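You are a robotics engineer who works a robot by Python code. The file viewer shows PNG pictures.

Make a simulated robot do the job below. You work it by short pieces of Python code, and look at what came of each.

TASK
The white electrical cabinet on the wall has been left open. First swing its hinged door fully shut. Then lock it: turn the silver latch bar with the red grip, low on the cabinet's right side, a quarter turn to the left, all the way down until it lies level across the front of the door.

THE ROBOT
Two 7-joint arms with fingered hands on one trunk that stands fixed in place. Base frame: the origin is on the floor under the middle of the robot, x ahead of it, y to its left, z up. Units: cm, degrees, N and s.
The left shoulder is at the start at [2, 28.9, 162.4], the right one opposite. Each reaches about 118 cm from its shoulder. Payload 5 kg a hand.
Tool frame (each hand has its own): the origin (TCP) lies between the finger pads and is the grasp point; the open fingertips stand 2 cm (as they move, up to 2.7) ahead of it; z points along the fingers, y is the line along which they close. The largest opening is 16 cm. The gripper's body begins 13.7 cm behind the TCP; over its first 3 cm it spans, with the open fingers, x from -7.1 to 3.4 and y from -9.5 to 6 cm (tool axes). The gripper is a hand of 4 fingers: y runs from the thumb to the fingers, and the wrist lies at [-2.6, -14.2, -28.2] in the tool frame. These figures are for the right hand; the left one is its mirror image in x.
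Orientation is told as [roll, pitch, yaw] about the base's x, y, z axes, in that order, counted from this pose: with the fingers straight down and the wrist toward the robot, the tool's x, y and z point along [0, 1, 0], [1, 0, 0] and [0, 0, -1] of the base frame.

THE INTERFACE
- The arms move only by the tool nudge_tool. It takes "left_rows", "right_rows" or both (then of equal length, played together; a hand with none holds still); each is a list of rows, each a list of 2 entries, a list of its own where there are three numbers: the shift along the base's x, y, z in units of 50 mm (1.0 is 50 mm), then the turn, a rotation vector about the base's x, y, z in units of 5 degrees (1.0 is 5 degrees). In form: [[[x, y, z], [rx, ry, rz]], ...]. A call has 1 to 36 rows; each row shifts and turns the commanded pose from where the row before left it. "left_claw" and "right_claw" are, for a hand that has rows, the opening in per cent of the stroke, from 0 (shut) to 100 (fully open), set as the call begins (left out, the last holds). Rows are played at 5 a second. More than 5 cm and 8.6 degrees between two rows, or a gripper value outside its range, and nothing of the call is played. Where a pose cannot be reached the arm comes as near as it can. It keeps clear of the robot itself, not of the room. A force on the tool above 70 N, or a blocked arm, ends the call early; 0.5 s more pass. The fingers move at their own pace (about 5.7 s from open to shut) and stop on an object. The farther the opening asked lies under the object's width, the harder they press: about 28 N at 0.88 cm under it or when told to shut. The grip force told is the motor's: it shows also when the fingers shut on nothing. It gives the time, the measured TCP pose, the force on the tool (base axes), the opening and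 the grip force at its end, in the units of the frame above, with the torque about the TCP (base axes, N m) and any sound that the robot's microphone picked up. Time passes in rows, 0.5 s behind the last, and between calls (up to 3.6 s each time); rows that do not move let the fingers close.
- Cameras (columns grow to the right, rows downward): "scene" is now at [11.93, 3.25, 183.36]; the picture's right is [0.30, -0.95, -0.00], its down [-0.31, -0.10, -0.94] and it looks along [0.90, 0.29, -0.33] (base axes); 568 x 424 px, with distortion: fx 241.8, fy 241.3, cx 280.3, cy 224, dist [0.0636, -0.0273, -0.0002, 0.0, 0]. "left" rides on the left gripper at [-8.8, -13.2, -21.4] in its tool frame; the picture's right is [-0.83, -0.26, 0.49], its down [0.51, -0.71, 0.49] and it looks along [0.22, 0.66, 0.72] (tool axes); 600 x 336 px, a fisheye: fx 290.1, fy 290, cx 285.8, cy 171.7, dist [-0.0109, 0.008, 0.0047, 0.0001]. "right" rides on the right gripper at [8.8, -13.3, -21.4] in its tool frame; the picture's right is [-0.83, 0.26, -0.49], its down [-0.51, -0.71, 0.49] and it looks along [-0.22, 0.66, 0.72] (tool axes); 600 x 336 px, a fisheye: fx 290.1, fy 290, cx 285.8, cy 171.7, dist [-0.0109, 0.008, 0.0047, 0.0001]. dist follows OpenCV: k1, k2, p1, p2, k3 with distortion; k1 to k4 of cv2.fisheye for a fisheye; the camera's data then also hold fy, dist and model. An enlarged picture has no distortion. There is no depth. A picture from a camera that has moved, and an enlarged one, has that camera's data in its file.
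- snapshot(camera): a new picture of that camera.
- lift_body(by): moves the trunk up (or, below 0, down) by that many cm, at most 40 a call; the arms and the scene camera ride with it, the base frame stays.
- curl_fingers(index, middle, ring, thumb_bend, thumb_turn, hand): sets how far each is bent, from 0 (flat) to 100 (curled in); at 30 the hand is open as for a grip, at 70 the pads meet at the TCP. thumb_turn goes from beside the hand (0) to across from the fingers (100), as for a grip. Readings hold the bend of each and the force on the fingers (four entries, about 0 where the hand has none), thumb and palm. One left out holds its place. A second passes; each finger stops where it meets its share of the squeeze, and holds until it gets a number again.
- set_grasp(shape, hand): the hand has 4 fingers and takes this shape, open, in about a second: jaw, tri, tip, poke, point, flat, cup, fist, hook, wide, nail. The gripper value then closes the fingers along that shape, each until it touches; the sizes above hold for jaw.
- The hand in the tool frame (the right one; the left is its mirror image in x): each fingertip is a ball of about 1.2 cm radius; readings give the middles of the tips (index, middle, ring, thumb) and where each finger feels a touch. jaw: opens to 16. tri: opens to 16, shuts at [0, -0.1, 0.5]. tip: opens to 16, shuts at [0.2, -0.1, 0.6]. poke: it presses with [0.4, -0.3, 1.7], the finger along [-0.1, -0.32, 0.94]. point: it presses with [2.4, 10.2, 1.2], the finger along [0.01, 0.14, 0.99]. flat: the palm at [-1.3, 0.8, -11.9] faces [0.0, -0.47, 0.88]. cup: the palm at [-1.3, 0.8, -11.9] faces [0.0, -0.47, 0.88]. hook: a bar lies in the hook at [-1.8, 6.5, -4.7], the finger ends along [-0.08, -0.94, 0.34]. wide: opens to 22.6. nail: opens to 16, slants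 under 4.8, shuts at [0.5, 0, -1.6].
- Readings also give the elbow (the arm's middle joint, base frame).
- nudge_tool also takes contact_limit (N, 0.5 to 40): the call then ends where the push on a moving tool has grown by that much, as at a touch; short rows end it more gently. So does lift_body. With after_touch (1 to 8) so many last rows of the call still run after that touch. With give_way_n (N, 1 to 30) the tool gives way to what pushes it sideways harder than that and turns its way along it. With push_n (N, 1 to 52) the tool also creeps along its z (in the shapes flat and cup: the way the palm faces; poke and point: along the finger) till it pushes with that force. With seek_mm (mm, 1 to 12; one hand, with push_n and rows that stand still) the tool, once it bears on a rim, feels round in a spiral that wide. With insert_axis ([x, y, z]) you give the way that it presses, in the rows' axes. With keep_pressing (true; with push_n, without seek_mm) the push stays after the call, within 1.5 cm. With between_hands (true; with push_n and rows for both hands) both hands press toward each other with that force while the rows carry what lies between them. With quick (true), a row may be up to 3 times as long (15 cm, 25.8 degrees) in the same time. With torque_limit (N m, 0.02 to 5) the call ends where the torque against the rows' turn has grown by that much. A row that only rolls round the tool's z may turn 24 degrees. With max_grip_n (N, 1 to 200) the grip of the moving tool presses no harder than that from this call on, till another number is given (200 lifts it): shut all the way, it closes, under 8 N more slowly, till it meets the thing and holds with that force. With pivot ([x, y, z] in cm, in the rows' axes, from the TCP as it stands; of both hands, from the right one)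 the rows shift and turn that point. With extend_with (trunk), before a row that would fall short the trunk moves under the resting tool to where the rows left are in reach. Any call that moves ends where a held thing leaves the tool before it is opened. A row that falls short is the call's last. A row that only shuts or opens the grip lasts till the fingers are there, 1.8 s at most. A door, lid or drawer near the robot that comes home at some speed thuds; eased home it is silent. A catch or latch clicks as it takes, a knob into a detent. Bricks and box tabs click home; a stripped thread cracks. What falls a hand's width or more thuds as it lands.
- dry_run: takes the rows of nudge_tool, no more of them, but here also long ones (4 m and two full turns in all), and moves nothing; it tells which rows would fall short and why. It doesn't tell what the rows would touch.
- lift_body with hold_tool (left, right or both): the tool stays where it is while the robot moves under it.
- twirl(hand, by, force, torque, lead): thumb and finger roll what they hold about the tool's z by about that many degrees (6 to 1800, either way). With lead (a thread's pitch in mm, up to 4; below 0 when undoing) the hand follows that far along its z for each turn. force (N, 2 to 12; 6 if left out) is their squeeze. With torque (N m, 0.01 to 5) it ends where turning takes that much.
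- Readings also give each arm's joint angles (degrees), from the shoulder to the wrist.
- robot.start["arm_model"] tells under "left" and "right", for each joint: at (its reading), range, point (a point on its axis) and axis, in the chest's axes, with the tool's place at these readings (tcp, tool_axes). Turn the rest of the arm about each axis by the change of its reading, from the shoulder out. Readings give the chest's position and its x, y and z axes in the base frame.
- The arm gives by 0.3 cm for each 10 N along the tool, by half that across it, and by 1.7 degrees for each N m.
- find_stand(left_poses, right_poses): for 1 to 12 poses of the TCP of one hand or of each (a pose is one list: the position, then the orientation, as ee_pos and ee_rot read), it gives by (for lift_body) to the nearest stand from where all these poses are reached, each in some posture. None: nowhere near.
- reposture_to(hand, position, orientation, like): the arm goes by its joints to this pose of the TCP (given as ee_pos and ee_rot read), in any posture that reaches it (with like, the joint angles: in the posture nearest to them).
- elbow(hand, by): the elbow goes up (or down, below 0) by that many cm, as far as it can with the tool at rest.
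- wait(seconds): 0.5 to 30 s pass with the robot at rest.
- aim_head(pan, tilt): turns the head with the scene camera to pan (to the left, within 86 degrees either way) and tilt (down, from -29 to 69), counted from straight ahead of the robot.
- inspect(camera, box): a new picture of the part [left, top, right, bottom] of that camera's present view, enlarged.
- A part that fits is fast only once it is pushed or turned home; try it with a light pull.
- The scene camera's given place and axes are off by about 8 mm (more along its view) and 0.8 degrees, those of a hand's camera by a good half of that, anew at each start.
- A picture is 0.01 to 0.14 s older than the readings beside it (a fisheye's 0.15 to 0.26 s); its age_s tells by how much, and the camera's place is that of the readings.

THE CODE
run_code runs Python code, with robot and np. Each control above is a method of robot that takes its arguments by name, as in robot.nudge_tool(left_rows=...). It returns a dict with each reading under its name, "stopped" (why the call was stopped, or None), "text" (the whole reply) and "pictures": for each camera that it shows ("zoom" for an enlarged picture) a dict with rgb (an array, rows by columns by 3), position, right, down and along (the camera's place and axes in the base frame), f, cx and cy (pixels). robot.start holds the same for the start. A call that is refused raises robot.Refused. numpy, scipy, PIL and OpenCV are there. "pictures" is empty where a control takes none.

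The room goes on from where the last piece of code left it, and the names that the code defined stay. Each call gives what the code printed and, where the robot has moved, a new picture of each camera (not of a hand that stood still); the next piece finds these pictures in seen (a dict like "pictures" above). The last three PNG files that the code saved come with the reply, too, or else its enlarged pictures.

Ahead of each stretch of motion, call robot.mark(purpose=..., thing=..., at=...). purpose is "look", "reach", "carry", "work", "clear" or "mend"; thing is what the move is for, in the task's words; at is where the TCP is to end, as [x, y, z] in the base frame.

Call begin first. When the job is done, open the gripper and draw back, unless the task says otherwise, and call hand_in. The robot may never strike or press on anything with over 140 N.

Request:
begin()

```text
The code runs in /workdir/runs/start0.
t: 0.0
left_ee_pos: [63.81, 27.29, 183.52]
left_ee_rot: [0.0, 0.0, 0.0]
left_wrist_force: [-0.4, 0.0, -0.5]
left_wrist_torque: [0.0, 0.04, 0.04]
left_gripper_width: 15.95
left_grasp_force: 0.1
left_shape: jaw
left_bend: [30.0, 30.0, 30.0, 30.0, 97.0]
left_finger forces: [0.0, 0.0, 0.0, 0.0, 0.0, 0.0]
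left_fingertips: [[-1.08, 9.11, 0.52], [1.92, 9.18, 0.58], [4.79, 9.33, -0.03], [-0.05, -9.32, 0.32]]
left_joint angles: [152.3, 38.9, 66.2, 85.2, 109.8, 84.6, -138.7]
left_elbow: [20.41, 54.35, 194.03]
right_ee_pos: [57.37, -17.9, 184.39]
right_ee_rot: [0.0, 0.1, 0.0]
right_wrist_force: [-0.1, 0.5, -0.3]
right_wrist_torque: [0.03, -0.02, -0.01]
right_gripper_width: 15.96
right_grasp_force: 0.0
right_shape: jaw
right_bend: [30.0, 30.0, 30.0, 30.0, 97.0]
right_finger forces: [0.1, 0.1, 0.0, 0.0, 0.0, 0.1]
right_fingertips: [[1.1, 9.08, 0.48], [-1.85, 9.21, 0.61], [-4.76, 9.3, -0.06], [-0.06, -9.28, 0.3]]
right_joint angles: [170.6, 26.4, 46.1, 91.9, -50.6, -72.3, 43.9]
right_elbow: [11.29, -46.81, 202.78]
trunk travel left (down, up): [-62.5, 6.5]
chest position: [0.96, 0.23, 162.27]
chest axes: [[1.0, 0.0002, -0.0059], [-0.0002, 1.0, -0.0007], [0.0059, 0.0007, 1.0]]
head pan, tilt: [17.7, 18.8]
at 0 s; pictures: scene, right, left
```

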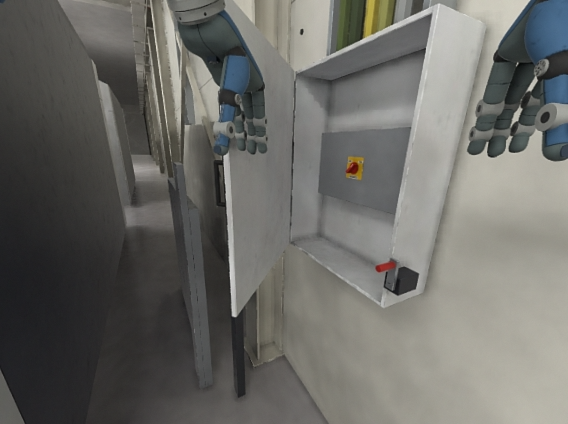

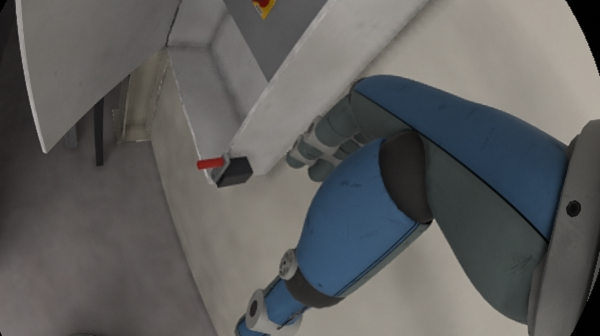

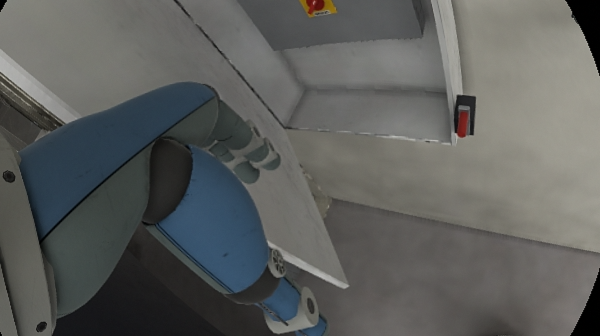

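```python
import numpy as np, json
from PIL import Image
s=robot.start
print(s.keys())
for k,v in s['pictures'].items():
    print(k,{a:(b if a!='rgb' else b.shape) for a,b in v.items()})
print(s['arm_model'])
r=robot.inspect(camera='scene',box=[350,235,450,315])
z=r['pictures']['zoom']; print({a:(b if a!='rgb' else b.shape) for a,b in z.items()})
Z1=z
r=robot.inspect(camera='scene',box=[170,0,500,340])
Z2=r['pictures']['zoom']
r=robot.inspect(camera='scene',box=[180,130,280,230])
Z3=r['pictures']['zoom']
```

```text
dict_keys(['stopped', 'text', 't', 'left_ee_pos', 'left_ee_rot', 'left_wrist_force', 'left_wrist_torque', 'left_gripper_width', 'left_grasp_force', 'left_shape', 'left_bend', 'left_finger forces', 'left_fingertips', 'left_joint angles', 'left_elbow', 'right_ee_pos', 'right_ee_rot', 'right_wrist_force', 'right_wrist_torque', 'right_gripper_width', 'right_grasp_force', 'right_shape', 'right_bend', 'right_finger forces', 'right_fingertips', 'right_joint angles', 'right_elbow', 'trunk travel left (down, up)', 'chest position', 'chest axes', 'head pan, tilt', 'pictures', 'arm_model'])
scene {'position': array([ 11.93,   3.25, 183.36]), 'right': array([ 0.3039, -0.9527, -0.0011]), 'down': array([-0.3122, -0.0985, -0.9449]), 'along': array([ 0.9001,  0.2875, -0.3273]), 'f': 241.8, 'cx': 280.3, 'cy': 224.0, 'fy': 241.3, 'dist': array([ 0.0636, -0.0273, -0.0002,  0.    ,  0.    ]), 'model': 'radial', 'age_s': 0.021, 'rgb': (424, 568, 3)}
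right {'position': array([ 44.18,  -9.24, 205.75]), 'right': array([ 0.2589, -0.8337,  0.4877]), 'down': array([-0.7101, -0.5066, -0.489 ]), 'along': array([ 0.6548, -0.2198, -0.7232]), 'f': 290.1, 'cx': 285.8, 'cy': 171.7, 'fy': 290.0, 'dist': array([-0.0109,  0.008 ,  0.0047,  0.0001]), 'model': 'fisheye', 'age_s': 0.236, 'rgb': (336, 600, 3)}
left {'position': array([ 50.5 ,  18.55, 204.91]), 'right': array([-0.2594, -0.8344, -0.4863]), 'down': array([-0.7099,  0.5061, -0.4896]), 'along': array([ 0.6547,  0.2182, -0.7237]), 'f': 290.1, 'cx': 285.8, 'cy': 171.7, 'fy': 290.0, 'dist': array([-0.0109,  0.008 ,  0.0047,  0.0001]), 'model': 'fisheye', 'age_s': 0.2, 'rgb': (336, 600, 3)}
{'left': {'at': [152.32, 38.86, 66.23, 85.21, 109.84, 84.6, -138.67], 'range': [[-66.0, 170.0], [-23.0, 147.0], [-147.0, 147.0], [2.0, 144.0], [-164.0, 164.0], [-115.0, 115.0], [-172.0, 172.0]], 'point': [[1.04, 20.71, 0.11], [1.04, 28.79, 0.12], [5.84, 37.21, 9.4], [19.19, 54.36, 32.19], [28.82, 48.04, 39.52], [47.05, 29.57, 50.22], [50.41, 29.58, 45.86]], 'axis': [[0.0, -1.0, -0.0007], [-0.8883, -0.0003, 0.4593], [-0.3576, -0.627, -0.6921], [0.6967, 0.3144, -0.6448], [-0.6495, 0.658, -0.381], [0.5229, 0.7503, 0.4044], [-0.6106, -0.0013, 0.7919]], 'slides': [False, False, False, False, False, False, False], 'tcp': [61.61, 26.97, 22.18], 'tool_axes': [[-0.0001, 1.0, 0.0015], [0.9999, 0.0001, 0.0111], [0.0111, 0.0015, -0.9999]]}, 'right': {'at': [170.6, 26.38, 46.13, 91.91, -50.58, -72.26, 43.87], 'range': [[-66.0, 170.0], [-23.0, 147.0], [-147.0, 147.0], [2.0, 144.0], [-164.0, 164.0], [-115.0, 115.0], [-172.0, 172.0]], 'point': [[1.04, -20.94, 0.08], [1.04, -29.02, 0.08], [2.93, -34.99, 11.94], [9.9, -46.68, 40.35], [20.11, -39.43, 45.78], [40.59, -20.9, 50.78], [43.95, -20.89, 46.43]], 'axis':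 [[0.0, -1.0, -0.0007], [0.9875, 0.0001, -0.1575], [0.1411, -0.445, 0.8844], [-0.6634, 0.6205, 0.4181], [0.7297, 0.6602, 0.178], [0.5492, -0.721, 0.4226], [0.6104, 0.0006, -0.7921]], 'slides': [False, False, False, False, False, False, False], 'tcp': [55.14, -18.24, 22.74], 'tool_axes': [[-0.0002, 1.0, 0.0005], [0.9999, 0.0002, 0.0108], [0.0108, 0.0005, -0.9999]]}}
{'position': array([ 11.93,   3.25, 183.36]), 'right': array([ 0.3039, -0.9527, -0.0011]), 'down': array([-0.3122, -0.0985, -0.9449]), 'along': array([ 0.9001,  0.2875, -0.3273]), 'f': 1284.4, 'cx': -339.1, 'cy': -57.3, 'age_s': 0.021, 'rgb': (421, 568, 3)}
at 0 s; pictures: 002_zoom.png, 003_zoom.png, 004_zoom.png
```

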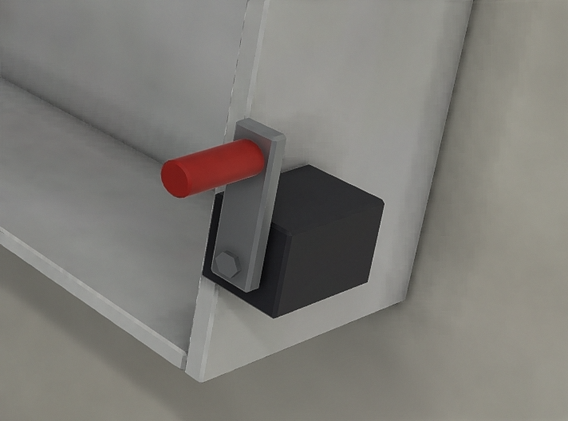

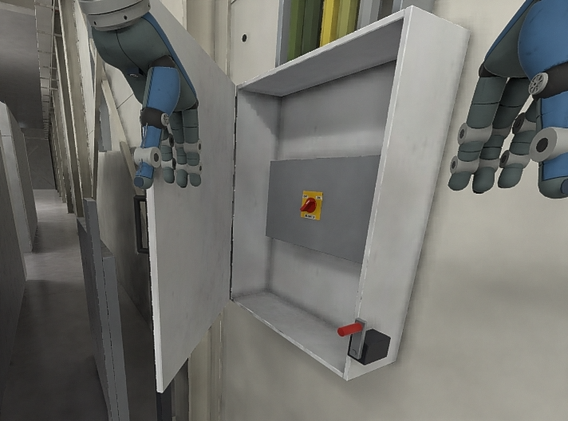

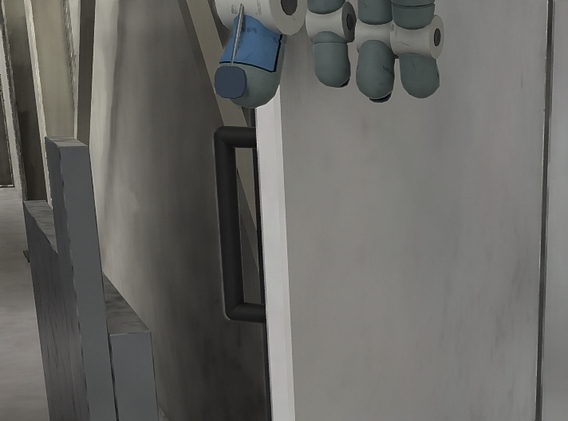

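```python
import cv2
def ray(p,u,v):
    f=p['f'];fy=p.get('fy',f)
    K=np.array([[f,0,p['cx']],[0,fy,p['cy']],[0,0,1.]])
    pt=np.array([[[u,v]]],float)
    m=p.get('model')
    if m=='fisheye': x,y=cv2.fisheye.undistortPoints(pt,K,np.array(p['dist'],float))[0,0]
    elif m=='radial': x,y=cv2.undistortPoints(pt,K,np.array(p['dist'],float))[0,0]
    else: x,y=(u-p['cx'])/f,(v-p['cy'])/fy
    d=x*np.array(p['right'])+y*np.array(p['down'])+np.array(p['along'])
    return np.array(p['position'],float),d/np.linalg.norm(d)
def tri(*obs):
    A=np.zeros((3,3));b=np.zeros(3);R=[ray(*o) for o in obs]
    for o,d in R:
        M=np.eye(3)-np.outer(d,d);A+=M;b+=M@o
    X=np.linalg.solve(A,b)
    return X.round(2),[round(float(np.linalg.norm(np.cross(X-o,d))),2) for o,d in R]
def proj(p,X):
    X=np.atleast_2d(np.array(X,float))-p['position']
    c=np.stack([X@p['right'],X@p['down'],X@p['along']],1)
    f=p['f'];fy=p.get('fy',f)
    K=np.array([[f,0,p['cx']],[0,fy,p['cy']],[0,0,1.]])
    m=p.get('model')
    if m=='fisheye': return cv2.fisheye.projectPoints(c[None],np.zeros(3),np.zeros(3),K,np.array(p['dist'],float))[0][0]
    return cv2.projectPoints(c,np.zeros(3),np.zeros(3),K,np.array(p['dist'],float) if m else None)[0][:,0]
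def zoom(cam,box): return robot.inspect(camera=cam,box=box)['pictures']['zoom']
ZR1=zoom('right',[180,130,280,205])
ZL1=zoom('left',[415,80,515,160])
ZR2=zoom('right',[10,0,230,180])
```

```text
at 0 s; pictures: 005_zoom.png, 006_zoom.png, 007_zoom.png
```

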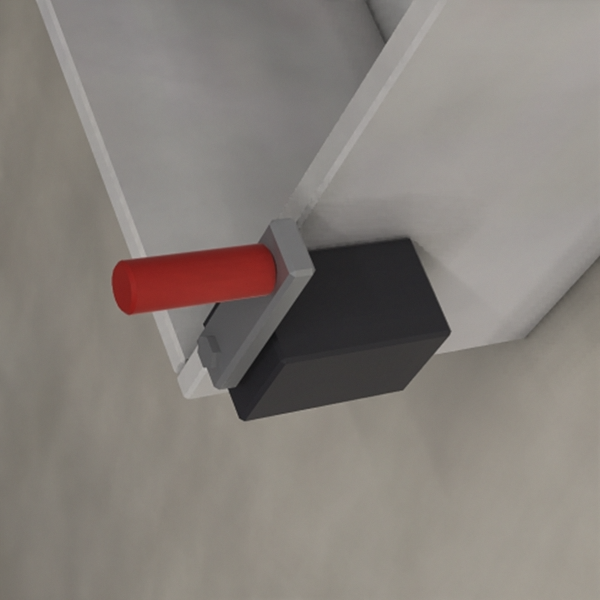

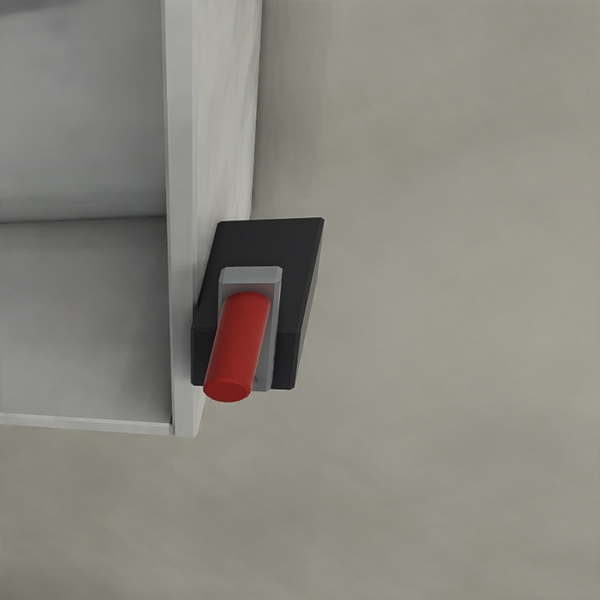

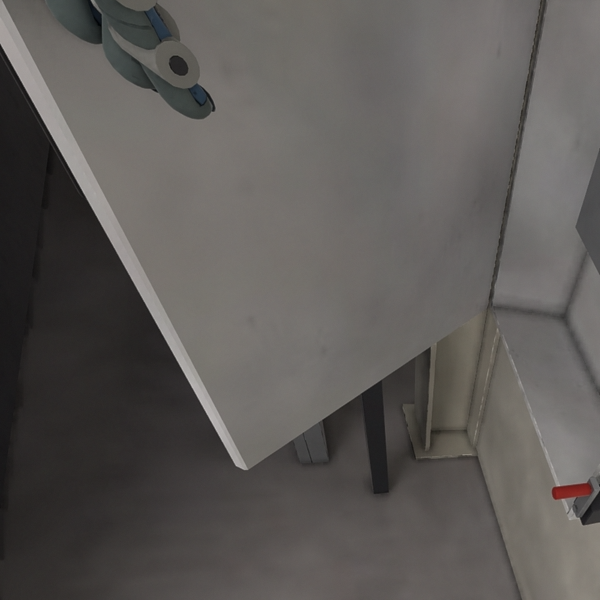

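```python
ZL2=zoom('left',[240,80,480,310])
Z4=zoom('scene',[215,215,335,330])
Z5=zoom('scene',[200,0,500,120])
```

```text
at 0 s; pictures: 008_zoom.png, 009_zoom.png, 010_zoom.png
```

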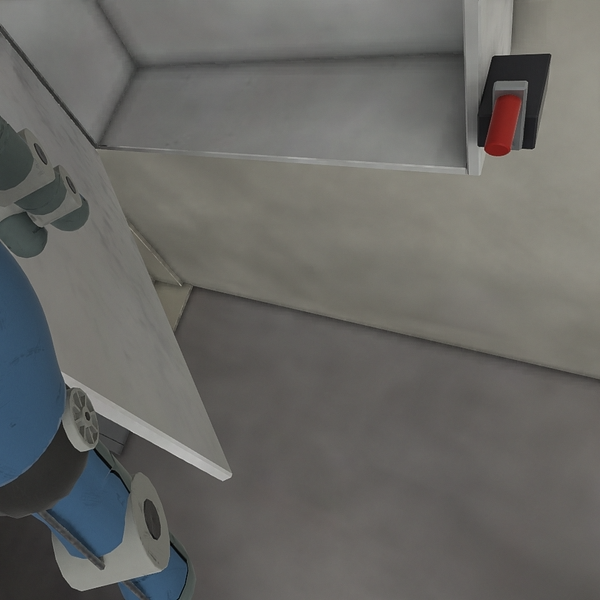

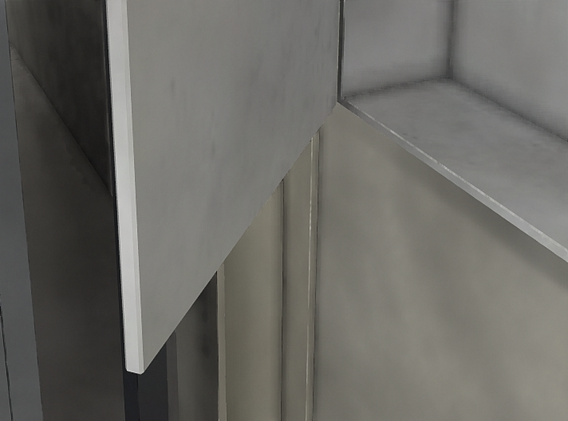

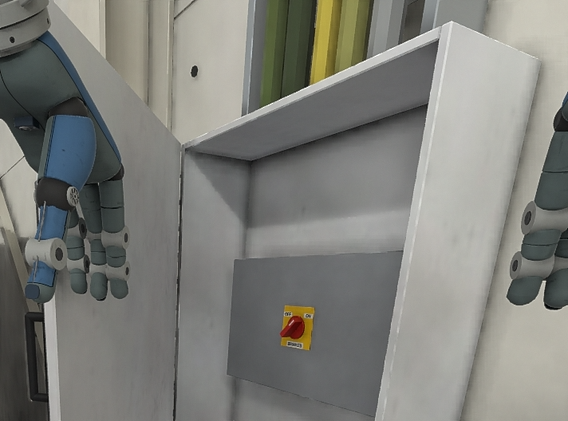

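```python
P={}
def T(n,*o):
    X,e=tri(*o);P[n]=X;print(n,X,e)
T('griptip',(Z1,175,179),(ZR1,123,288),(ZL1,227,391))
T('gripbase',(Z1,254,157),(ZR1,267,268),(ZL1,248,303))
T('bolt',(Z1,226,265),(ZR1,205,352))
T('cab_fr_bot',(Z1,200,382),(ZR1,187,399),(ZL1,194,437))
T('cab_br_bot',(Z1,405,301),(ZR1,524,339))
T('block_top_back_out',(Z1,384,201),(ZR1,450,331),(ZL1,323,218))
T('block_bot_front_out',(Z1,275,318),(ZR1,243,420),(ZL1,293,389))
T('block_top_front_out',(Z1,288,233),(ZR1,281,361),(ZL1,299,334))
T('bar_top_front_r',(Z1,274,139),(ZR1,296,276),(ZL1,279,283))
T('hinge_bot',(Z4,339,101),(ZR2,491,307),(ZL2,98,148))
T('door_bot_in',(Z4,144,373),(ZR2,247,470),(ZL2,232,475))
T('door_bot_out',(Z4,126,370),(ZR2,236,466),(ZL2,224,480))
T('inner_back_left',(Z4,450,78),(ZR2,566,316),(ZL2,136,66))
```

```text
griptip [ 84.21  -6.   146.55] [1.13, 0.42, 1.17]
gripbase [ 88.92 -10.67 146.35] [1.09, 0.52, 1.12]
bolt [ 90.53  -9.88 136.81] [0.26, 0.26]
cab_fr_bot [ 93.81 -10.79 126.29] [1.29, 0.35, 1.25]
cab_br_bot [113.65 -27.29 122.41] [0.5, 0.5]
block_top_back_out [ 94.8  -19.84 141.71] [1.35, 0.49, 1.26]
block_bot_front_out [ 88.23 -13.45 135.88] [1.23, 0.4, 1.2]
block_top_front_out [ 88.04 -13.26 142.01] [1.22, 0.44, 1.15]
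bar_top_front_r [ 87.97 -11.64 148.13] [1.24, 0.48, 1.12]
hinge_bot [143.11  37.69 125.39] [1.41, 0.89, 1.65]
door_bot_in [ 71.8   37.11 127.46] [0.67, 0.59, 1.02]
door_bot_out [ 71.52  38.5  127.66] [0.89, 0.57, 1.24]
inner_back_left [160.26  22.19 125.07] [1.5, 1.15, 1.7]
at 0 s; pictures: none, as the robot has not moved
```

```python
from scipy.spatial.transform import Rotation as Rot
R0=np.array([[0,1,0],[1,0,0],[0,0,-1.]]).T
def Rof(rpy): return Rot.from_euler('xyz',rpy,degrees=True).as_matrix()@R0
def rpyof(R): return Rot.from_matrix(R@R0.T).as_euler('xyz',degrees=True)
def tips(r,h): return np.array(r[h+'_ee_pos'])+np.array(r[h+'_fingertips'])@Rof(r[h+'_ee_rot']).T
TL=tips(s,'left');TR=tips(s,'right');print(TL,TR)
Z6=zoom('scene',[200,105,280,165]);Z7=zoom('scene',[460,95,568,175]);ZR3=zoom('right',[10,0,110,60])
def draw(p,pts,name,rad=1.2):
    im=np.ascontiguousarray(p['rgb']).copy()
    for X,(u,v) in zip(np.atleast_2d(pts),proj(p,pts)):
        d=(X-p['position'])@p['along']
        if d>0 and abs(u)<3000 and abs(v)<3000:
            cv2.circle(im,(int(round(u)),int(round(v))),max(2,int(p['f']*rad/d)),(0,255,0),1);cv2.circle(im,(int(round(u)),int(round(v))),1,(255,0,0),-1)
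    Image.fromarray(im).save(name)
draw(Z6,TL,'a.png');draw(Z7,TR,'b.png');draw(ZR2,TL,'c.png')
print(proj(Z6,TL),proj(Z7,TR),proj(ZR2,TL))
```

```text
[[ 72.92  26.21 183.  ]
 [ 72.99  29.21 182.94]
 [ 73.14  32.08 183.55]
 [ 54.49  27.24 183.2 ]] [[ 66.44914841 -16.8        183.89415315]
 [ 66.57892132 -19.75       183.76392645]
 [ 66.67009055 -22.66       184.43376835]
 [ 48.08949054 -17.96       184.1061971 ]]
[[474.5371199  251.91482905]
 [397.82012017 253.59179525]
 [326.6850954  235.96148184]
 [190.19500855 248.03783078]] [[141.12155726 205.46192928]
 [246.51667771 209.30904483]
 [362.69896176 186.50275474]
 [616.59732056 182.63135703]] [[ 199.83071129  111.10822632]
 [ 152.88747395   80.23469669]
 [ 101.93430339   36.10858183]
 [-339.69876986  114.67581645]]
at 0 s; pictures: a.png, b.png, c.png
```

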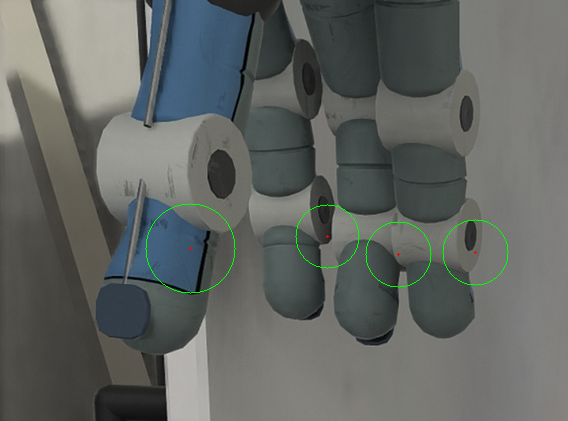

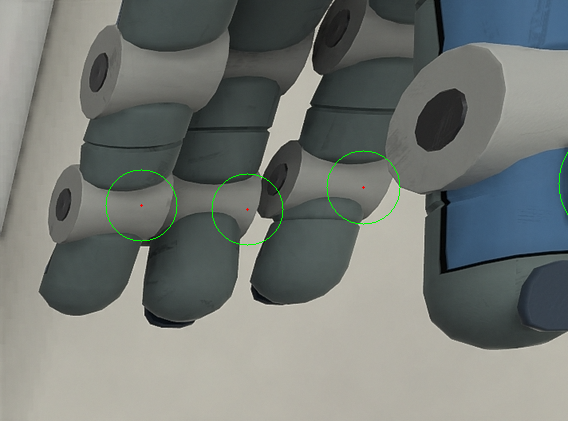

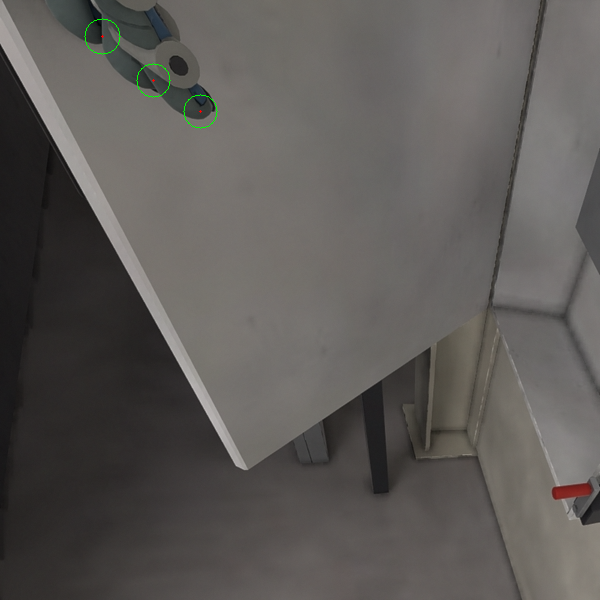

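```python
ZR4=zoom('right',[270,110,360,200]);ZL4=zoom('left',[210,115,300,205])
draw(ZR4,TR,'a.png');draw(ZL4,TL,'b.png');draw(ZR3,TL,'c.png')
print(proj(ZR4,TR),proj(ZL4,TL),proj(ZR3,TL))
```

```text
[[ 185.42330874  337.37617274]
 [ 321.37939176  422.56258218]
 [ 476.66736577  483.56569473]
 [-107.6714547  1547.27661316]] [[ 416.94165313  302.99866113]
 [ 277.50849741  389.75186822]
 [ 125.79891312  448.60945217]
 [ 717.23212911 1507.245584  ]] [[ 311.57575469  163.11617664]
 [ 238.35334571  114.95941665]
 [ 158.87621321   46.13117617]
 [-529.98632247  168.68093012]]
at 0 s; pictures: a.png, b.png, c.png
```

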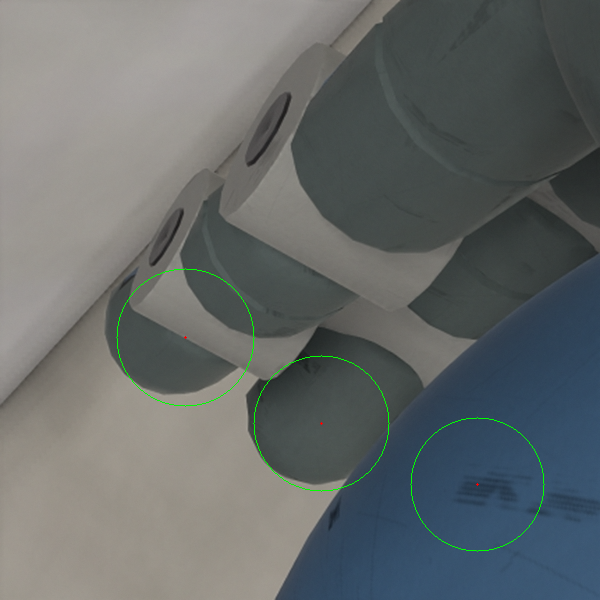

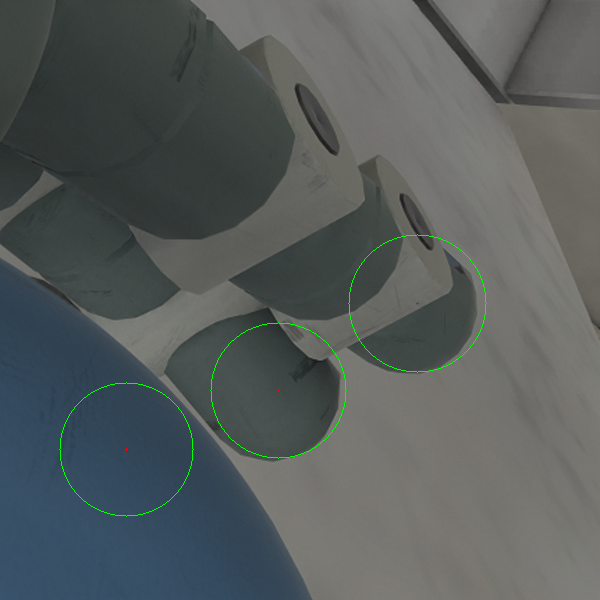

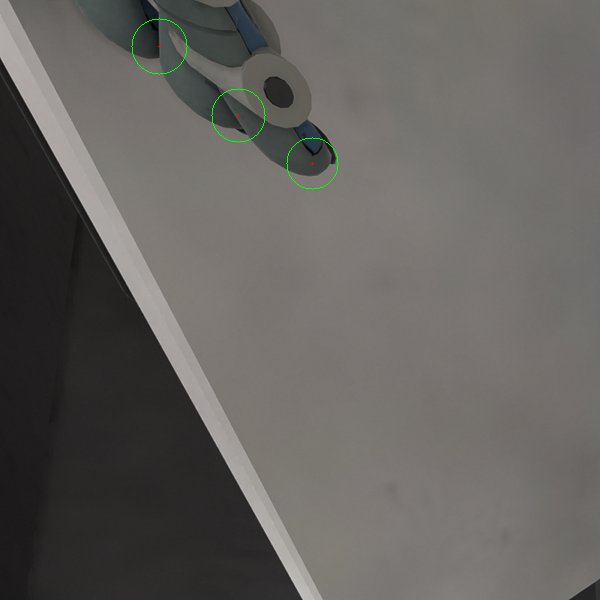

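```python
from scipy.optimize import least_squares
def camR(p): return np.stack([p['right'],p['down'],p['along']],1)
def tag(p,cam,base): p['cam']=cam;p['Rc']=camR(base);return p
sp=s['pictures']
for z in (Z1,Z2,Z3,Z4,Z5,Z6,Z7): tag(z,'scene',sp['scene'])
for z in (ZR1,ZR2,ZR3,ZR4): tag(z,'right',sp['right'])
for z in (ZL1,ZL2,ZL4): tag(z,'left',sp['left'])
par0=dict(x0=93.8,y0=-10.8,yaw=45,W=69,D=24,z0=126,z1=212,ab=-5,bb0=-7,bb1=2,zb0=136,zb1=142,ag=-2.5,bg1=10,bg0=3.3,zg=146.4,zp=138.5,Wi=68,Di=23,dx=71.8,dy=37.1,dz=127,ex=71.5,ey=38.5,t=1.5)
def feat(q):
    c,s_=np.cos(np.radians(q['yaw'])),np.sin(np.radians(q['yaw']))
    u=np.array([c,s_,0]);n=np.array([-s_,c,0]);o=np.array([q['x0'],q['y0'],0])
    F=lambda a,b,z:o+a*u+b*n+np.array([0,0,z])
    return dict(frb=F(0,0,q['z0']),brb=F(0,-q['D'],q['z0']),frt=F(0,0,q['z1']),brt=F(0,-q['D'],q['z1']),hb=F(q['W'],0,q['z0']),ht=F(q['W'],0,q['z1']),
      btb=F(q['ab'],q['bb0'],q['zb1']),bbf=F(q['ab'],q['bb1'],q['zb0']),btf=F(q['ab'],q['bb1'],q['zb1']),bbb=F(q['ab'],q['bb0'],q['zb0']),btbi=F(0,q['bb0'],q['zb1']),
      gt=F(q['ag'],q['bg1'],q['zg']),gb=F(q['ag'],q['bg0'],q['zg']),bolt=F(q['ag'],q['bg0']+.4,q['zp']),ibl=F(q['Wi'],-q['Di'],q['z0']+q['t']),
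      di=np.array([q['dx'],q['dy'],q['dz']]),do=np.array([q['ex'],q['ey'],q['dz']]),u=u,n=n,o=o)
OBS=[('gt',Z1,175,179,2),('gt',ZR1,123,288,2),('gt',ZL1,227,391,2),
('gb',Z1,254,157,4),('gb',ZR1,267,268,4),('gb',ZL1,248,303,4),
('bolt',Z1,226,265,2),('bolt',ZR1,205,352,3),
('frb',Z1,200,382,2),('frb',ZR1,187,399,2),('frb',ZL1,194,437,2),
('brb',Z1,405,301,3),('brb',ZR1,524,339,3),
('btb',Z1,385,201,2),('btb',ZR1,451,331,2),('btb',ZL1,324,218,2),
('bbf',Z1,275,319,2),('bbf',ZR1,242,421,2),('bbf',ZL1,294,390,2),
('btf',Z1,288,233,3),('btf',ZR1,281,361,3),('btf',ZL1,299,334,3),
('bbb',Z1,368,283,3),('bbb',ZR1,405,390,3),('btbi',Z1,309,164,3),('btbi',ZR1,411,237,3),('btbi',ZL1,217,221,3),
('hb',Z4,339,101,4),('hb',ZR2,491,307,3),('hb',ZL2,96,149,3),
('ht',Z5,183,145,2),('frt',Z5,450,21,2),('brt',Z5,542,60,2),
('di',Z4,144,373,2),('di',ZR2,247,470,1.5),('di',ZL2,232,475,1.5),
('do',Z4,126,371,2),('do',ZR2,236,466,1.5),('do',ZL2,224,480,1.5),
('ibl',Z4,450,78,4),('ibl',ZR2,566,316,3),('ibl',ZL2,136,66,3),
(TL[0],Z6,441,307,6),(TL[1],Z6,366,308,6),(TL[2],Z6,294,290,6),(TL[3],Z6,160,309,8),
(TR[0],Z7,80,281,8),(TR[1],Z7,185,286,8),(TR[2],Z7,293,269,8),
(TR[0],ZR4,174,327,6),(TR[1],ZR4,315,416,6),(TL[0],ZL4,411,305,6),(TL[1],ZL4,272,392,6),(TL[0],ZR3,307,152,5)]
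CAMS=['scene','right','left']
def corr(p,e):
    Rc=p['Rc'];dR=Rot.from_rotvec(Rc@np.radians(e[3:])).as_matrix()
    o=dict(p);o['position']=p['position']+Rc@e[:3]
    for k in('right','down','along'):o[k]=dR@p[k]
    return o
def fit(OBS,par0):
    keys=list(par0)
    def unpack(x): return dict(zip(keys,x[:len(keys)])),{c:x[len(keys)+6*i:len(keys)+6*i+6] for i,c in enumerate(CAMS)}
    def res(x):
        q,E=unpack(x);F=feat(q);r=[]
        for nme,p,u_,v_,sg in OBS:
            X=F[nme] if isinstance(nme,str) else nme
            r+=list((proj(corr(p,E[p['cam']]),X)[0]-[u_,v_])/sg)
        for c in CAMS:
            k=1 if c=='scene' else .55
            r+=list(E[c]/(np.array([.8,.8,1.2,.8,.8,.8])*k))
        r+=[(q['t']-1.5)/.3,(q['dz']-q['z0'])/.5]
        return np.array(r)
    sol=least_squares(res,np.r_[[par0[k] for k in keys],np.zeros(18)],loss='soft_l1')
    q,E=unpack(sol.x);sd=np.sqrt(np.diag(np.linalg.pinv(sol.jac.T@sol.jac)))
    print({k:(round(float(q[k]),2),round(float(d),2)) for k,d in zip(keys,sd)});print({c:E[c].round(2) for c in E});print('rms',np.sqrt(np.mean(sol.fun**2)),np.abs(sol.fun).max())
    return q,E
Q,E=fit(OBS,par0);F=feat(Q)
for k,v in F.items():print(k,v.round(2))
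```

```text
{'x0': (91.43, 0.52), 'y0': (-11.08, 0.19), 'yaw': (44.88, 0.36), 'W': (65.04, 0.77), 'D': (21.58, 0.28), 'z0': (130.79, 0.59), 'z1': (215.83, 0.34), 'ab': (-5.41, 0.11), 'bb0': (-6.88, 0.17), 'bb1': (1.91, 0.18), 'zb0': (139.62, 0.47), 'zb1': (145.37, 0.43), 'ag': (-3.04, 0.16), 'bg1': (9.6, 0.25), 'bg0': (3.39, 0.23), 'zg': (149.68, 0.35), 'zp': (142.49, 0.41), 'Wi': (63.86, 1.04), 'Di': (20.09, 0.79), 'dx': (70.8, 0.39), 'dy': (34.87, 0.32), 'dz': (131.01, 0.54), 'ex': (70.58, 0.39), 'ey': (36.27, 0.34), 't': (1.47, 0.3)}
{'scene': array([ 0.69, -0.76, -0.44,  1.07,  0.7 , -0.82]), 'right': array([ 0.01,  0.16,  0.14, -0.02,  0.27, -0.14]), 'left': array([ 0.04, -0.04, -0.52, -0.01,  0.17, -0.25])}
rms 0.44896007217714057 1.3392051763158426
frb [ 91.43 -11.08 130.79]
brb [106.66 -26.38 130.79]
frt [ 91.43 -11.08 215.83]
brt [106.66 -26.38 215.83]
hb [137.52  34.81 130.79]
ht [137.52  34.81 215.83]
btb [ 92.45 -19.77 145.37]
bbf [ 86.25 -13.55 139.62]
btf [ 86.25 -13.55 145.37]
bbb [ 92.45 -19.77 139.62]
btbi [ 96.29 -15.96 145.37]
gt [ 82.51  -6.43 149.68]
gb [ 86.89 -10.82 149.68]
bolt [ 86.6  -10.54 142.49]
ibl [150.86  19.75 132.26]
di [ 70.8   34.87 131.01]
do [ 70.58  36.27 131.01]
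u [0.71 0.71 0.  ]
n [-0.71  0.71  0.  ]
o [ 91.43 -11.08   0.  ]
at 0 s; pictures: none, as the robot has not moved
```

```python
S0=corr(tag(dict(sp['scene']),'scene',sp['scene']),E['scene'])
def hit(p,u_,v_,nrm,pt):
    o,d=ray(p,u_,v_);nrm=np.array(nrm,float);return (o+d*((np.array(pt)-o)@nrm)/(d@nrm)).round(1)
for nm,px in dict(dark1=(82,420),dark2=(125,240),board=(205,388),post=(240,397),wall=(325,420),col=(283,355)).items(): print(nm,hit(S0,*px,[0,0,1],[0,0,0]))
z3=corr(Z3,E['scene'])
for x in (75,78): print('handle',hit(z3,214,127,[1,0,0],[x,0,0]),hit(z3,226,320,[1,0,0],[x,0,0]))
print('edge',hit(z3,256,110,[1,0,0],[70.6,0,0]),hit(z3,281,110,[1,0,0],[70.8,0,0]))
from scipy.interpolate import CubicSpline, PchipInterpolator
def rows_from(p0,Rs0,poses):
    rows=[];p=np.array(p0,float);R=Rs0
    for q,Rq in poses:
        rows.append([list(map(float,(q-p)/5)),list(map(float,Rot.from_matrix(Rq@R.T).as_rotvec(degrees=True)/5))]);p=q;R=Rq
    return rows
def slerp(Ra,Rb,t): return Rot.from_rotvec(Rot.from_matrix(Rb@Ra.T).as_rotvec()*t).as_matrix()@Ra
def bez(P_,t):
    P_=[np.array(a,float) for a in P_]
    while len(P_)>1:P_=[a*(1-t)+b*t for a,b in zip(P_,P_[1:])]
    return P_[0]
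ease=lambda t:t*t*(3-2*t)
pL=np.array(s['left_ee_pos']);RL=Rof(s['left_ee_rot'])
N=30;RL1=Rof([-90,0,22])
posesL=[(bez([pL,[50,29,186],[48,52,192],[72,48,192],[79.5,42.5,192]],ease(i/N)),slerp(RL,RL1,ease(i/N))) for i in range(1,N+1)]
# clearance of the hand's box to the open door slab
import itertools
def box(lo,hi,k=5): return np.array(list(itertools.product(*[np.linspace(a,b,k) for a,b in zip(lo,hi)])))
for i,(p,R) in enumerate(posesL):
    op=max(0,1-(i*0.2)/5.7)
    pts=np.r_[box([-3.9,-2.7-8*op,-3],[6.5,3.7+8*op,2.3]),box([-3.9,-9-1.7*op,-20.6],[8,7+4.7*op,-4])]@R.T+p
    d=np.linalg.norm(np.maximum(0,np.maximum(np.array([70.5,34.8,131])-pts,pts-np.array([137,36.4,216]))),axis=1).min()
    print(i,p.round(1),round(d,1))
rowsL=rows_from(pL,RL,posesL)
print(robot.dry_run(left_rows=rowsL))
```

```text
dark1 [ 89.  166.3   0. ]
dark2 [351.7 423.2   0. ]
board [134.2  99.4  -0. ]
post [136.   70.1  -0. ]
wall [139.8   6.4   0. ]
col [182.6  49.9   0. ]
handle [ 75.   42.1 179.7] [ 75.   42.2 166.2]
handle [ 78.   44.  179.5] [ 78.   44.1 165.4]
edge [ 70.6  36.3 181.2] [ 70.8  34.7 181.2]
0 [ 63.6  27.3 183.6] 0.0
1 [ 63.1  27.4 183.6] 0.0
2 [ 62.3  27.6 183.8] 0.0
3 [ 61.3  27.9 184. ] 0.0
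4 [ 60.1  28.4 184.4] 0.0
5 [ 58.9  29.2 184.7] 1.0
6 [ 57.7  30.2 185.2] 2.5
7 [ 56.6  31.4 185.7] 3.8
8 [ 55.6  32.9 186.3] 4.8
9 [ 55.   34.6 186.9] 5.6
10 [ 54.7  36.4 187.6] 6.0
11 [ 54.8  38.2 188.2] 6.5
12 [ 55.2  40.  188.8] 6.4
13 [ 56.2  41.7 189.4] 6.2
14 [ 57.5  43.1 190. ] 6.1
15 [ 59.1  44.3 190.4] 6.2
16 [ 61.1  45.2 190.9] 6.6
17 [ 63.2  45.8 191.2] 7.0
18 [ 65.5  46.1 191.5] 7.0
19 [ 67.8  46.2 191.7] 6.5
20 [ 70.   46.  191.8] 5.8
21 [ 72.1  45.6 191.9] 5.0
22 [ 73.9  45.1 191.9] 4.3
23 [ 75.5  44.6 192. ] 4.0
24 [ 76.8  44.  192. ] 3.7
25 [ 77.8  43.5 192. ] 3.4
26 [ 78.6  43.1 192. ] 3.2
27 [ 79.1  42.8 192. ] 3.0
28 [ 79.4  42.6 192. ] 3.0
29 [ 79.5  42.5 192. ] 3.0
{'stopped': None, 'text': 'every row is in reach\nleft fingertips at the last pose, as now bent (base frame): [[87.9, 45.3, 193.3], [88.0, 45.2, 190.3], [87.9, 45.8, 187.4], [70.8, 38.5, 192.2]]', 'every row is in reach': '', 'left fingertips at the last pose, as now bent (base frame)': [[87.9, 45.3, 193.3], [88.0, 45.2, 190.3], [87.9, 45.8, 187.4], [70.8, 38.5, 192.2]], 'pictures': {}}
at 0 s; pictures: scene
```

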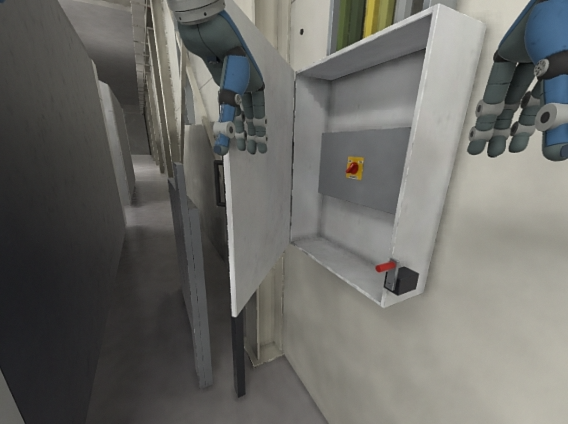

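```python
u=F['u'];n=F['n'];o=F['o'];up=np.array([0,0,1.])
C=lambda a,b,z:o+a*u+b*n+z*up
toC=lambda X:np.stack([(np.array(X)-o)@u,(np.array(X)-o)@n,np.array(X)@up],-1).round(2)
N=30
posesL=[(bez([pL,[48,26,184.5],[48,52,192],[72,48,192],[79.5,41.5,192]],ease(i/N)),slerp(RL,RL1,ease(max(0,(i-4)/(N-4))))) for i in range(1,N+1)]
for i,(p,R) in enumerate(posesL):
    op=max(0,1-(i*0.2)/5.7)
    pts=np.r_[box([-3.9,-2.7-8*op,-3],[6.5,3.7+8*op,2.3]),box([-3.9,-9-1.7*op,-20.6],[7.1,7+4.7*op,-4])]@R.T+p
    d=np.linalg.norm(np.maximum(0,np.maximum(np.array([70.5,34.8,131])-pts,pts-np.array([137,36.4,216]))),axis=1).min()
    print(i,p.round(1),round(d,1),end=' | ')
H=np.array([136.6,35.6,0])
def arc(p,deg): return H+Rot.from_euler('z',deg,degrees=True).apply(p-H)
p1=posesL[-1][0]
pA=[(arc(p1,47.5*t),Rof([-90,0,22+23*t])) for t in np.linspace(0,1,7)[1:]]
print(pA[-1][0],toC(pA[-1][0]))
print(robot.dry_run(left_rows=rows_from(pL,RL,posesL+pA))['text'])
def Rlatch(phi):
    y=Rot.from_rotvec(n*np.radians(phi)).apply(up);z=-n
    return np.stack([np.cross(y,z),y,z],1)
pR=np.array(s['right_ee_pos']);RR=Rof(s['right_ee_rot'])
for phi0 in (0,20,45,70,90):
    g=C(Q['ag'],7,Q['zg']);pv=C(Q['ag'],7,Q['zp'])
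    ps=[(bez([pR,[62,-16,160],g+n*14,g+n*8],t),slerp(RR,Rlatch(phi0),t)) for t in np.linspace(0,1,21)[1:]]+[(g,Rlatch(phi0))]
    ps+=[(pv+Rot.from_rotvec(n*np.radians(a)).apply(g-pv),Rlatch(phi0+a)) for a in np.linspace(0,92,12)[1:]]
    print(phi0,robot.dry_run(right_rows=rows_from(pR,RR,ps))['text'])
```

```text
0 [ 63.6  27.3 183.5] 0.4 | 1 [ 63.   27.3 183.6] 0.4 | 2 [ 62.1  27.3 183.7] 0.4 | 3 [ 61.   27.4 183.8] 0.3 | 4 [ 59.7  27.7 184. ] 0.0 | 5 [ 58.3  28.3 184.3] 1.4 | 6 [ 57.   29.1 184.7] 3.0 | 7 [ 55.8  30.3 185.1] 4.4 | 8 [ 54.8  31.7 185.7] 5.5 | 9 [ 54.1  33.3 186.3] 6.4 | 10 [ 53.9  35.2 186.9] 6.8 | 11 [ 54.   37.1 187.6] 6.8 | 12 [ 54.6  39.  188.3] 6.6 | 13 [ 55.6  40.7 189. ] 6.5 | 14 [ 57.   42.3 189.6] 5.8 | 15 [ 58.7  43.6 190.1] 5.5 | 16 [ 60.8  44.6 190.6] 5.6 | 17 [ 63.   45.3 191. ] 6.2 | 18 [ 65.3  45.6 191.3] 6.1 | 19 [ 67.7  45.7 191.6] 5.8 | 20 [ 69.9  45.5 191.7] 5.2 | 21 [ 72.   45.1 191.9] 4.4 | 22 [ 73.9  44.5 191.9] 3.5 | 23 [ 75.5  43.9 192. ] 3.2 | 24 [ 76.8  43.3 192. ] 2.8 | 25 [ 77.8  42.7 192. ] 2.5 | 26 [ 78.6  42.2 192. ] 2.2 | 27 [ 79.1  41.8 192. ] 2.0 | 28 [ 79.4  41.6 192. ] 2.0 | 29 [ 79.5  41.5 192. ] 2.0 | [ 93.67386286  -2.51255371 192.        ] [  7.63   4.49 192.  ]
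every row is in reach
left fingertips at the last pose, as now bent (base frame): [[100.2, 3.4, 193.3], [100.4, 3.4, 190.3], [100.0, 3.9, 187.4], [87.1, -9.5, 192.2]]
0 right hand would fall short: row 17, 18, 19, 20, 21, 22 (row 17: joint 2, 6 at its end (1 is at the shoulder); short by 1.1 cm and 5.0 degrees; another posture of the arm reaches the last pose; with extend_with the robot looks for a place from which the rows are in reach)
right fingertips at the last pose, as now bent (base frame): [[95.9, 2.6, 140.8], [96.2, 2.7, 143.8], [95.9, 3.3, 146.7], [82.8, -10.2, 142.6]]
20 right hand would fall short: row 19, 20, 21 (row 19: joint 2, 6 at its end (1 is at the shoulder); short by 0.7 cm and 6.0 degrees; another posture of the arm reaches the last pose; with extend_with the robot looks for a place from which the rows are in reach)
right fingertips at the last pose, as now bent (base frame): [[95.2, 1.9, 137.8], [96.1, 2.7, 140.6], [96.6, 3.9, 143.2], [83.3, -9.7, 145.8]]
45 every row is in reach
right fingertips at the last pose, as now bent (base frame): [[93.3, 0.0, 134.8], [95.0, 1.6, 136.8], [96.1, 3.5, 138.7], [84.9, -8.1, 149.1]]
70 every row is in reach
right fingertips at the last pose, as now bent (base frame): [[90.8, -2.5, 133.3], [92.9, -0.6, 134.1], [94.4, 1.8, 134.9], [87.4, -5.7, 151.1]]
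90 every row is in reach
right fingertips at the last pose, as now bent (base frame): [[88.5, -4.8, 133.2], [90.7, -2.7, 133.0], [92.3, -0.2, 132.8], [89.7, -3.4, 151.5]]
at 0 s; pictures: scene
```

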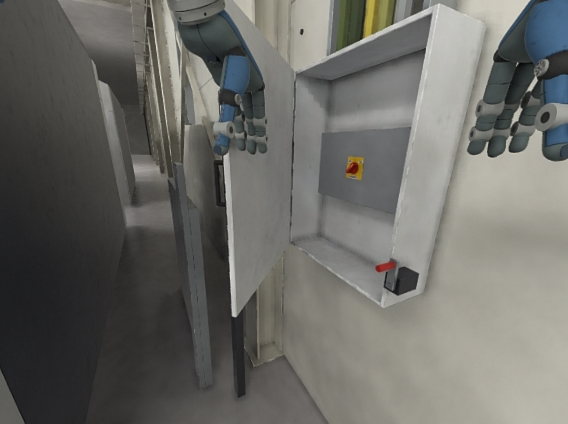

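```python
posesL=[(bez([pL,[48,23.5,184.5],[48,53,192],[72,48,192],[79.5,41.5,192]],ease(i/N)),slerp(RL,RL1,ease(max(0,(i-4)/(N-4))))) for i in range(1,N+1)]
rowsL=rows_from(pL,RL,posesL)
print(np.linalg.norm(np.array(rowsL),axis=2).max(0))
robot.mark(purpose='reach',thing='cabinet door',at=[79.5,41.5,192])
r=robot.nudge_tool(left_rows=rowsL,left_claw=0)
print(r['text']);cL=posesL[-1]
```

```text
[0.47818796 1.06044069]
t: 7.7
left_ee_pos: [79.29, 41.42, 192.15]
left_ee_rot: [-89.8, -0.1, 22.1]
left_wrist_force: [0.5, 0.6, 0.2]
left_wrist_torque: [0.0, 0.0, 0.0]
left_gripper_width: 0.0
left_grasp_force: 3.2
left_shape: jaw
left_bend: [70.0, 71.0, 71.0, 70.0, 100.0]
left_finger forces: [0.0, 0.1, 0.1, 0.0, 0.0, 0.0]
left_fingertips: [[-1.07, 0.79, 0.61], [2.0, 0.68, 0.55], [4.84, 0.88, 0.01], [0.07, -1.19, 0.43]]
left_joint angles: [127.7, 69.4, 77.1, 85.8, 133.1, 26.7, -119.0]
left_elbow: [17.14, 69.6, 173.37]
right_ee_pos: [57.32, -17.85, 184.43]
right_ee_rot: [-0.1, 0.1, 0.0]
right_wrist_force: [0.9, 0.2, 0.2]
right_wrist_torque: [-0.02, 0.01, -0.01]
right_gripper_width: 15.96
right_grasp_force: 0.1
right_shape: jaw
right_bend: [30.0, 30.0, 30.0, 30.0, 97.0]
right_finger forces: [0.0, 0.0, 0.0, 0.1, 0.0, 0.0]
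right_fingertips: [[1.1, 9.08, 0.48], [-1.85, 9.21, 0.61], [-4.76, 9.3, -0.06], [-0.06, -9.28, 0.3]]
right_joint angles: [170.7, 26.6, 46.0, 91.9, -50.5, -72.4, 43.6]
right_elbow: [10.92, -46.44, 202.3]
left joints allow a turn about the tool's z of: [30.0, -80.0]
trunk travel left (down, up): [-62.5, 6.5]
chest position: [0.97, 0.36, 162.24]
chest axes: [[1.0, 0.0, -0.0059], [0.0, 1.0, -0.0023], [0.0059, 0.0023, 1.0]]
head pan, tilt: [17.7, 18.8]
at 8 s; pictures: scene, left
```

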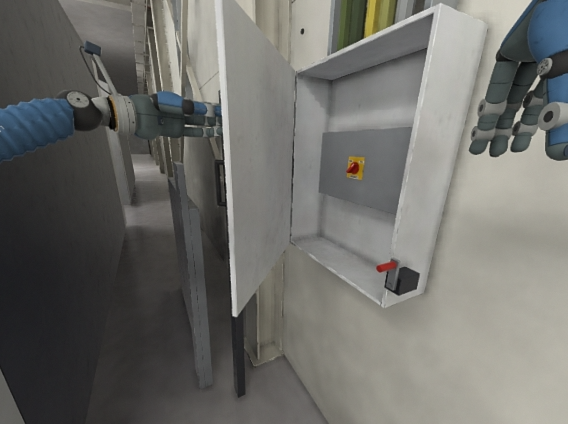

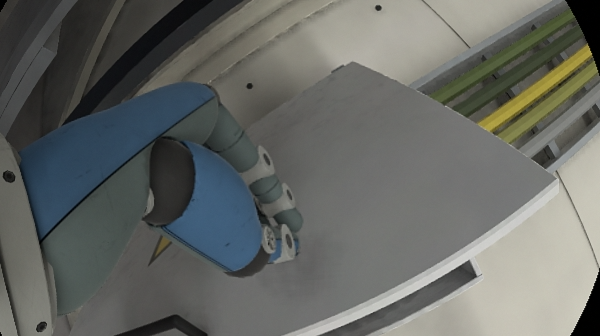

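```python
def cc(p,cam): return corr(tag(dict(p),cam,p),E[cam])
L1=dict(seen['left']);print(proj(cc(L1,'left'),[[70.6,36.3,215.8],[137.5,36.3,215.8],F['frt']]))
M=32
def trap(t,a=.25,b=.35):
    v=1/(1-a/2-b/2)
    if t<a:return v*t*t/(2*a)
    if t>1-b:return 1-v*(1-t)**2/(2*b)
    return v*(t-a/2)
pA=[(arc(cL[0],45.5*trap(i/M)),Rof([-90,0,22+20*trap(i/M)])) for i in range(1,M+1)]
print(toC(pA[-1][0]))
robot.mark(purpose='work',thing='cabinet door',at=[float(v) for v in arc(cL[0],48.3).round(1)])
r=robot.nudge_tool(left_rows=rows_from(*cL,pA));cL=pA[-1]
print(r['text'],toC(r['left_ee_pos']))
```

```text
[[562.58640769 189.01393958]
 [353.63666108  62.3717976 ]
 [484.13980849 279.60387128]]
[  7.78   6.49 192.  ]
t: 16.0
left_ee_pos: [92.18, -1.23, 192.33]
left_ee_rot: [-89.9, -0.1, 41.8]
left_wrist_force: [-0.8, -0.2, 0.0]
left_wrist_torque: [-0.03, -0.01, 0.0]
left_gripper_width: 0.0
left_grasp_force: 3.4
left_shape: jaw
left_bend: [70.0, 71.0, 71.0, 71.0, 100.0]
left_finger forces: [0.0, 0.0, 0.1, 0.0, 0.0, 0.1]
left_fingertips: [[-1.21, 0.88, 0.73], [1.84, 0.43, 0.5], [4.84, 0.88, 0.01], [0.09, -0.75, 0.17]]
left_joint angles: [126.7, 23.3, 72.7, 85.1, 34.6, 46.0, -2.5]
left_elbow: [36.46, 43.54, 186.99]
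right_ee_pos: [57.35, -18.23, 184.3]
right_ee_rot: [0.0, 0.1, 0.0]
right_wrist_force: [-0.3, -0.7, -0.8]
right_wrist_torque: [0.0, 0.01, 0.02]
right_gripper_width: 15.96
right_grasp_force: 0.1
right_shape: jaw
right_bend: [30.0, 30.0, 30.0, 30.0, 97.0]
right_finger forces: [0.0, 0.0, 0.0, 0.0, 0.0, 0.1]
right_fingertips: [[1.1, 9.08, 0.48], [-1.85, 9.21, 0.61], [-4.76, 9.3, -0.06], [-0.06, -9.28, 0.3]]
right_joint angles: [170.9, 26.4, 46.1, 92.1, -50.5, -72.3, 43.9]
right_elbow: [10.8, -46.53, 202.58]
left joints allow a turn about the tool's z of: [160.0, -110.0]
trunk travel left (down, up): [-62.5, 6.5]
chest position: [1.23, -0.07, 162.29]
chest axes: [[1.0, 0.0, -0.0071], [0.0, 1.0, 0.0004], [0.0071, -0.0004, 1.0]]
head pan, tilt: [17.7, 18.8]
heard: click [  7.48   6.46 192.33]
at 16 s; pictures: scene, left
```

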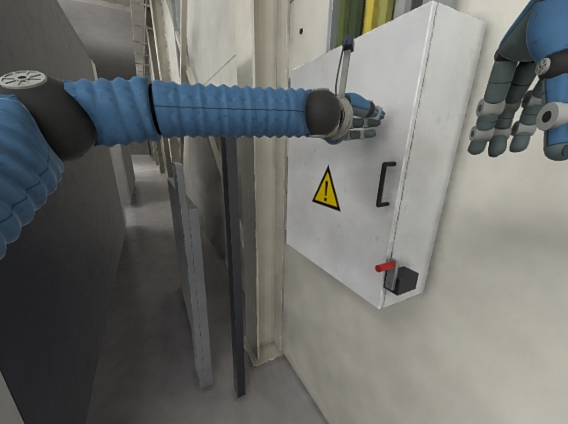

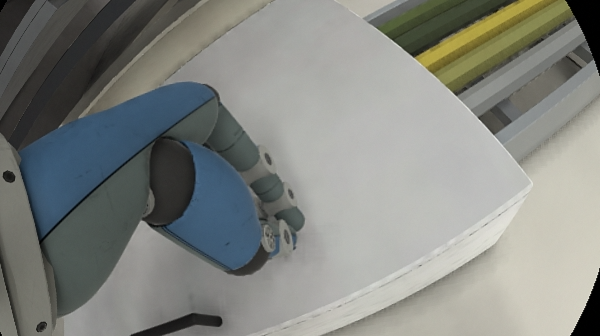

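```python
rl=r
S2=dict(seen['scene']);L2=dict(seen['left'])
Z8=zoom('scene',[350,235,450,315]);ZR5=zoom('right',[180,130,280,205]);ZL5=zoom('left',[450,140,560,250])
```

```text
at 16 s; pictures: 029_zoom.png, 030_zoom.png, 031_zoom.png
```

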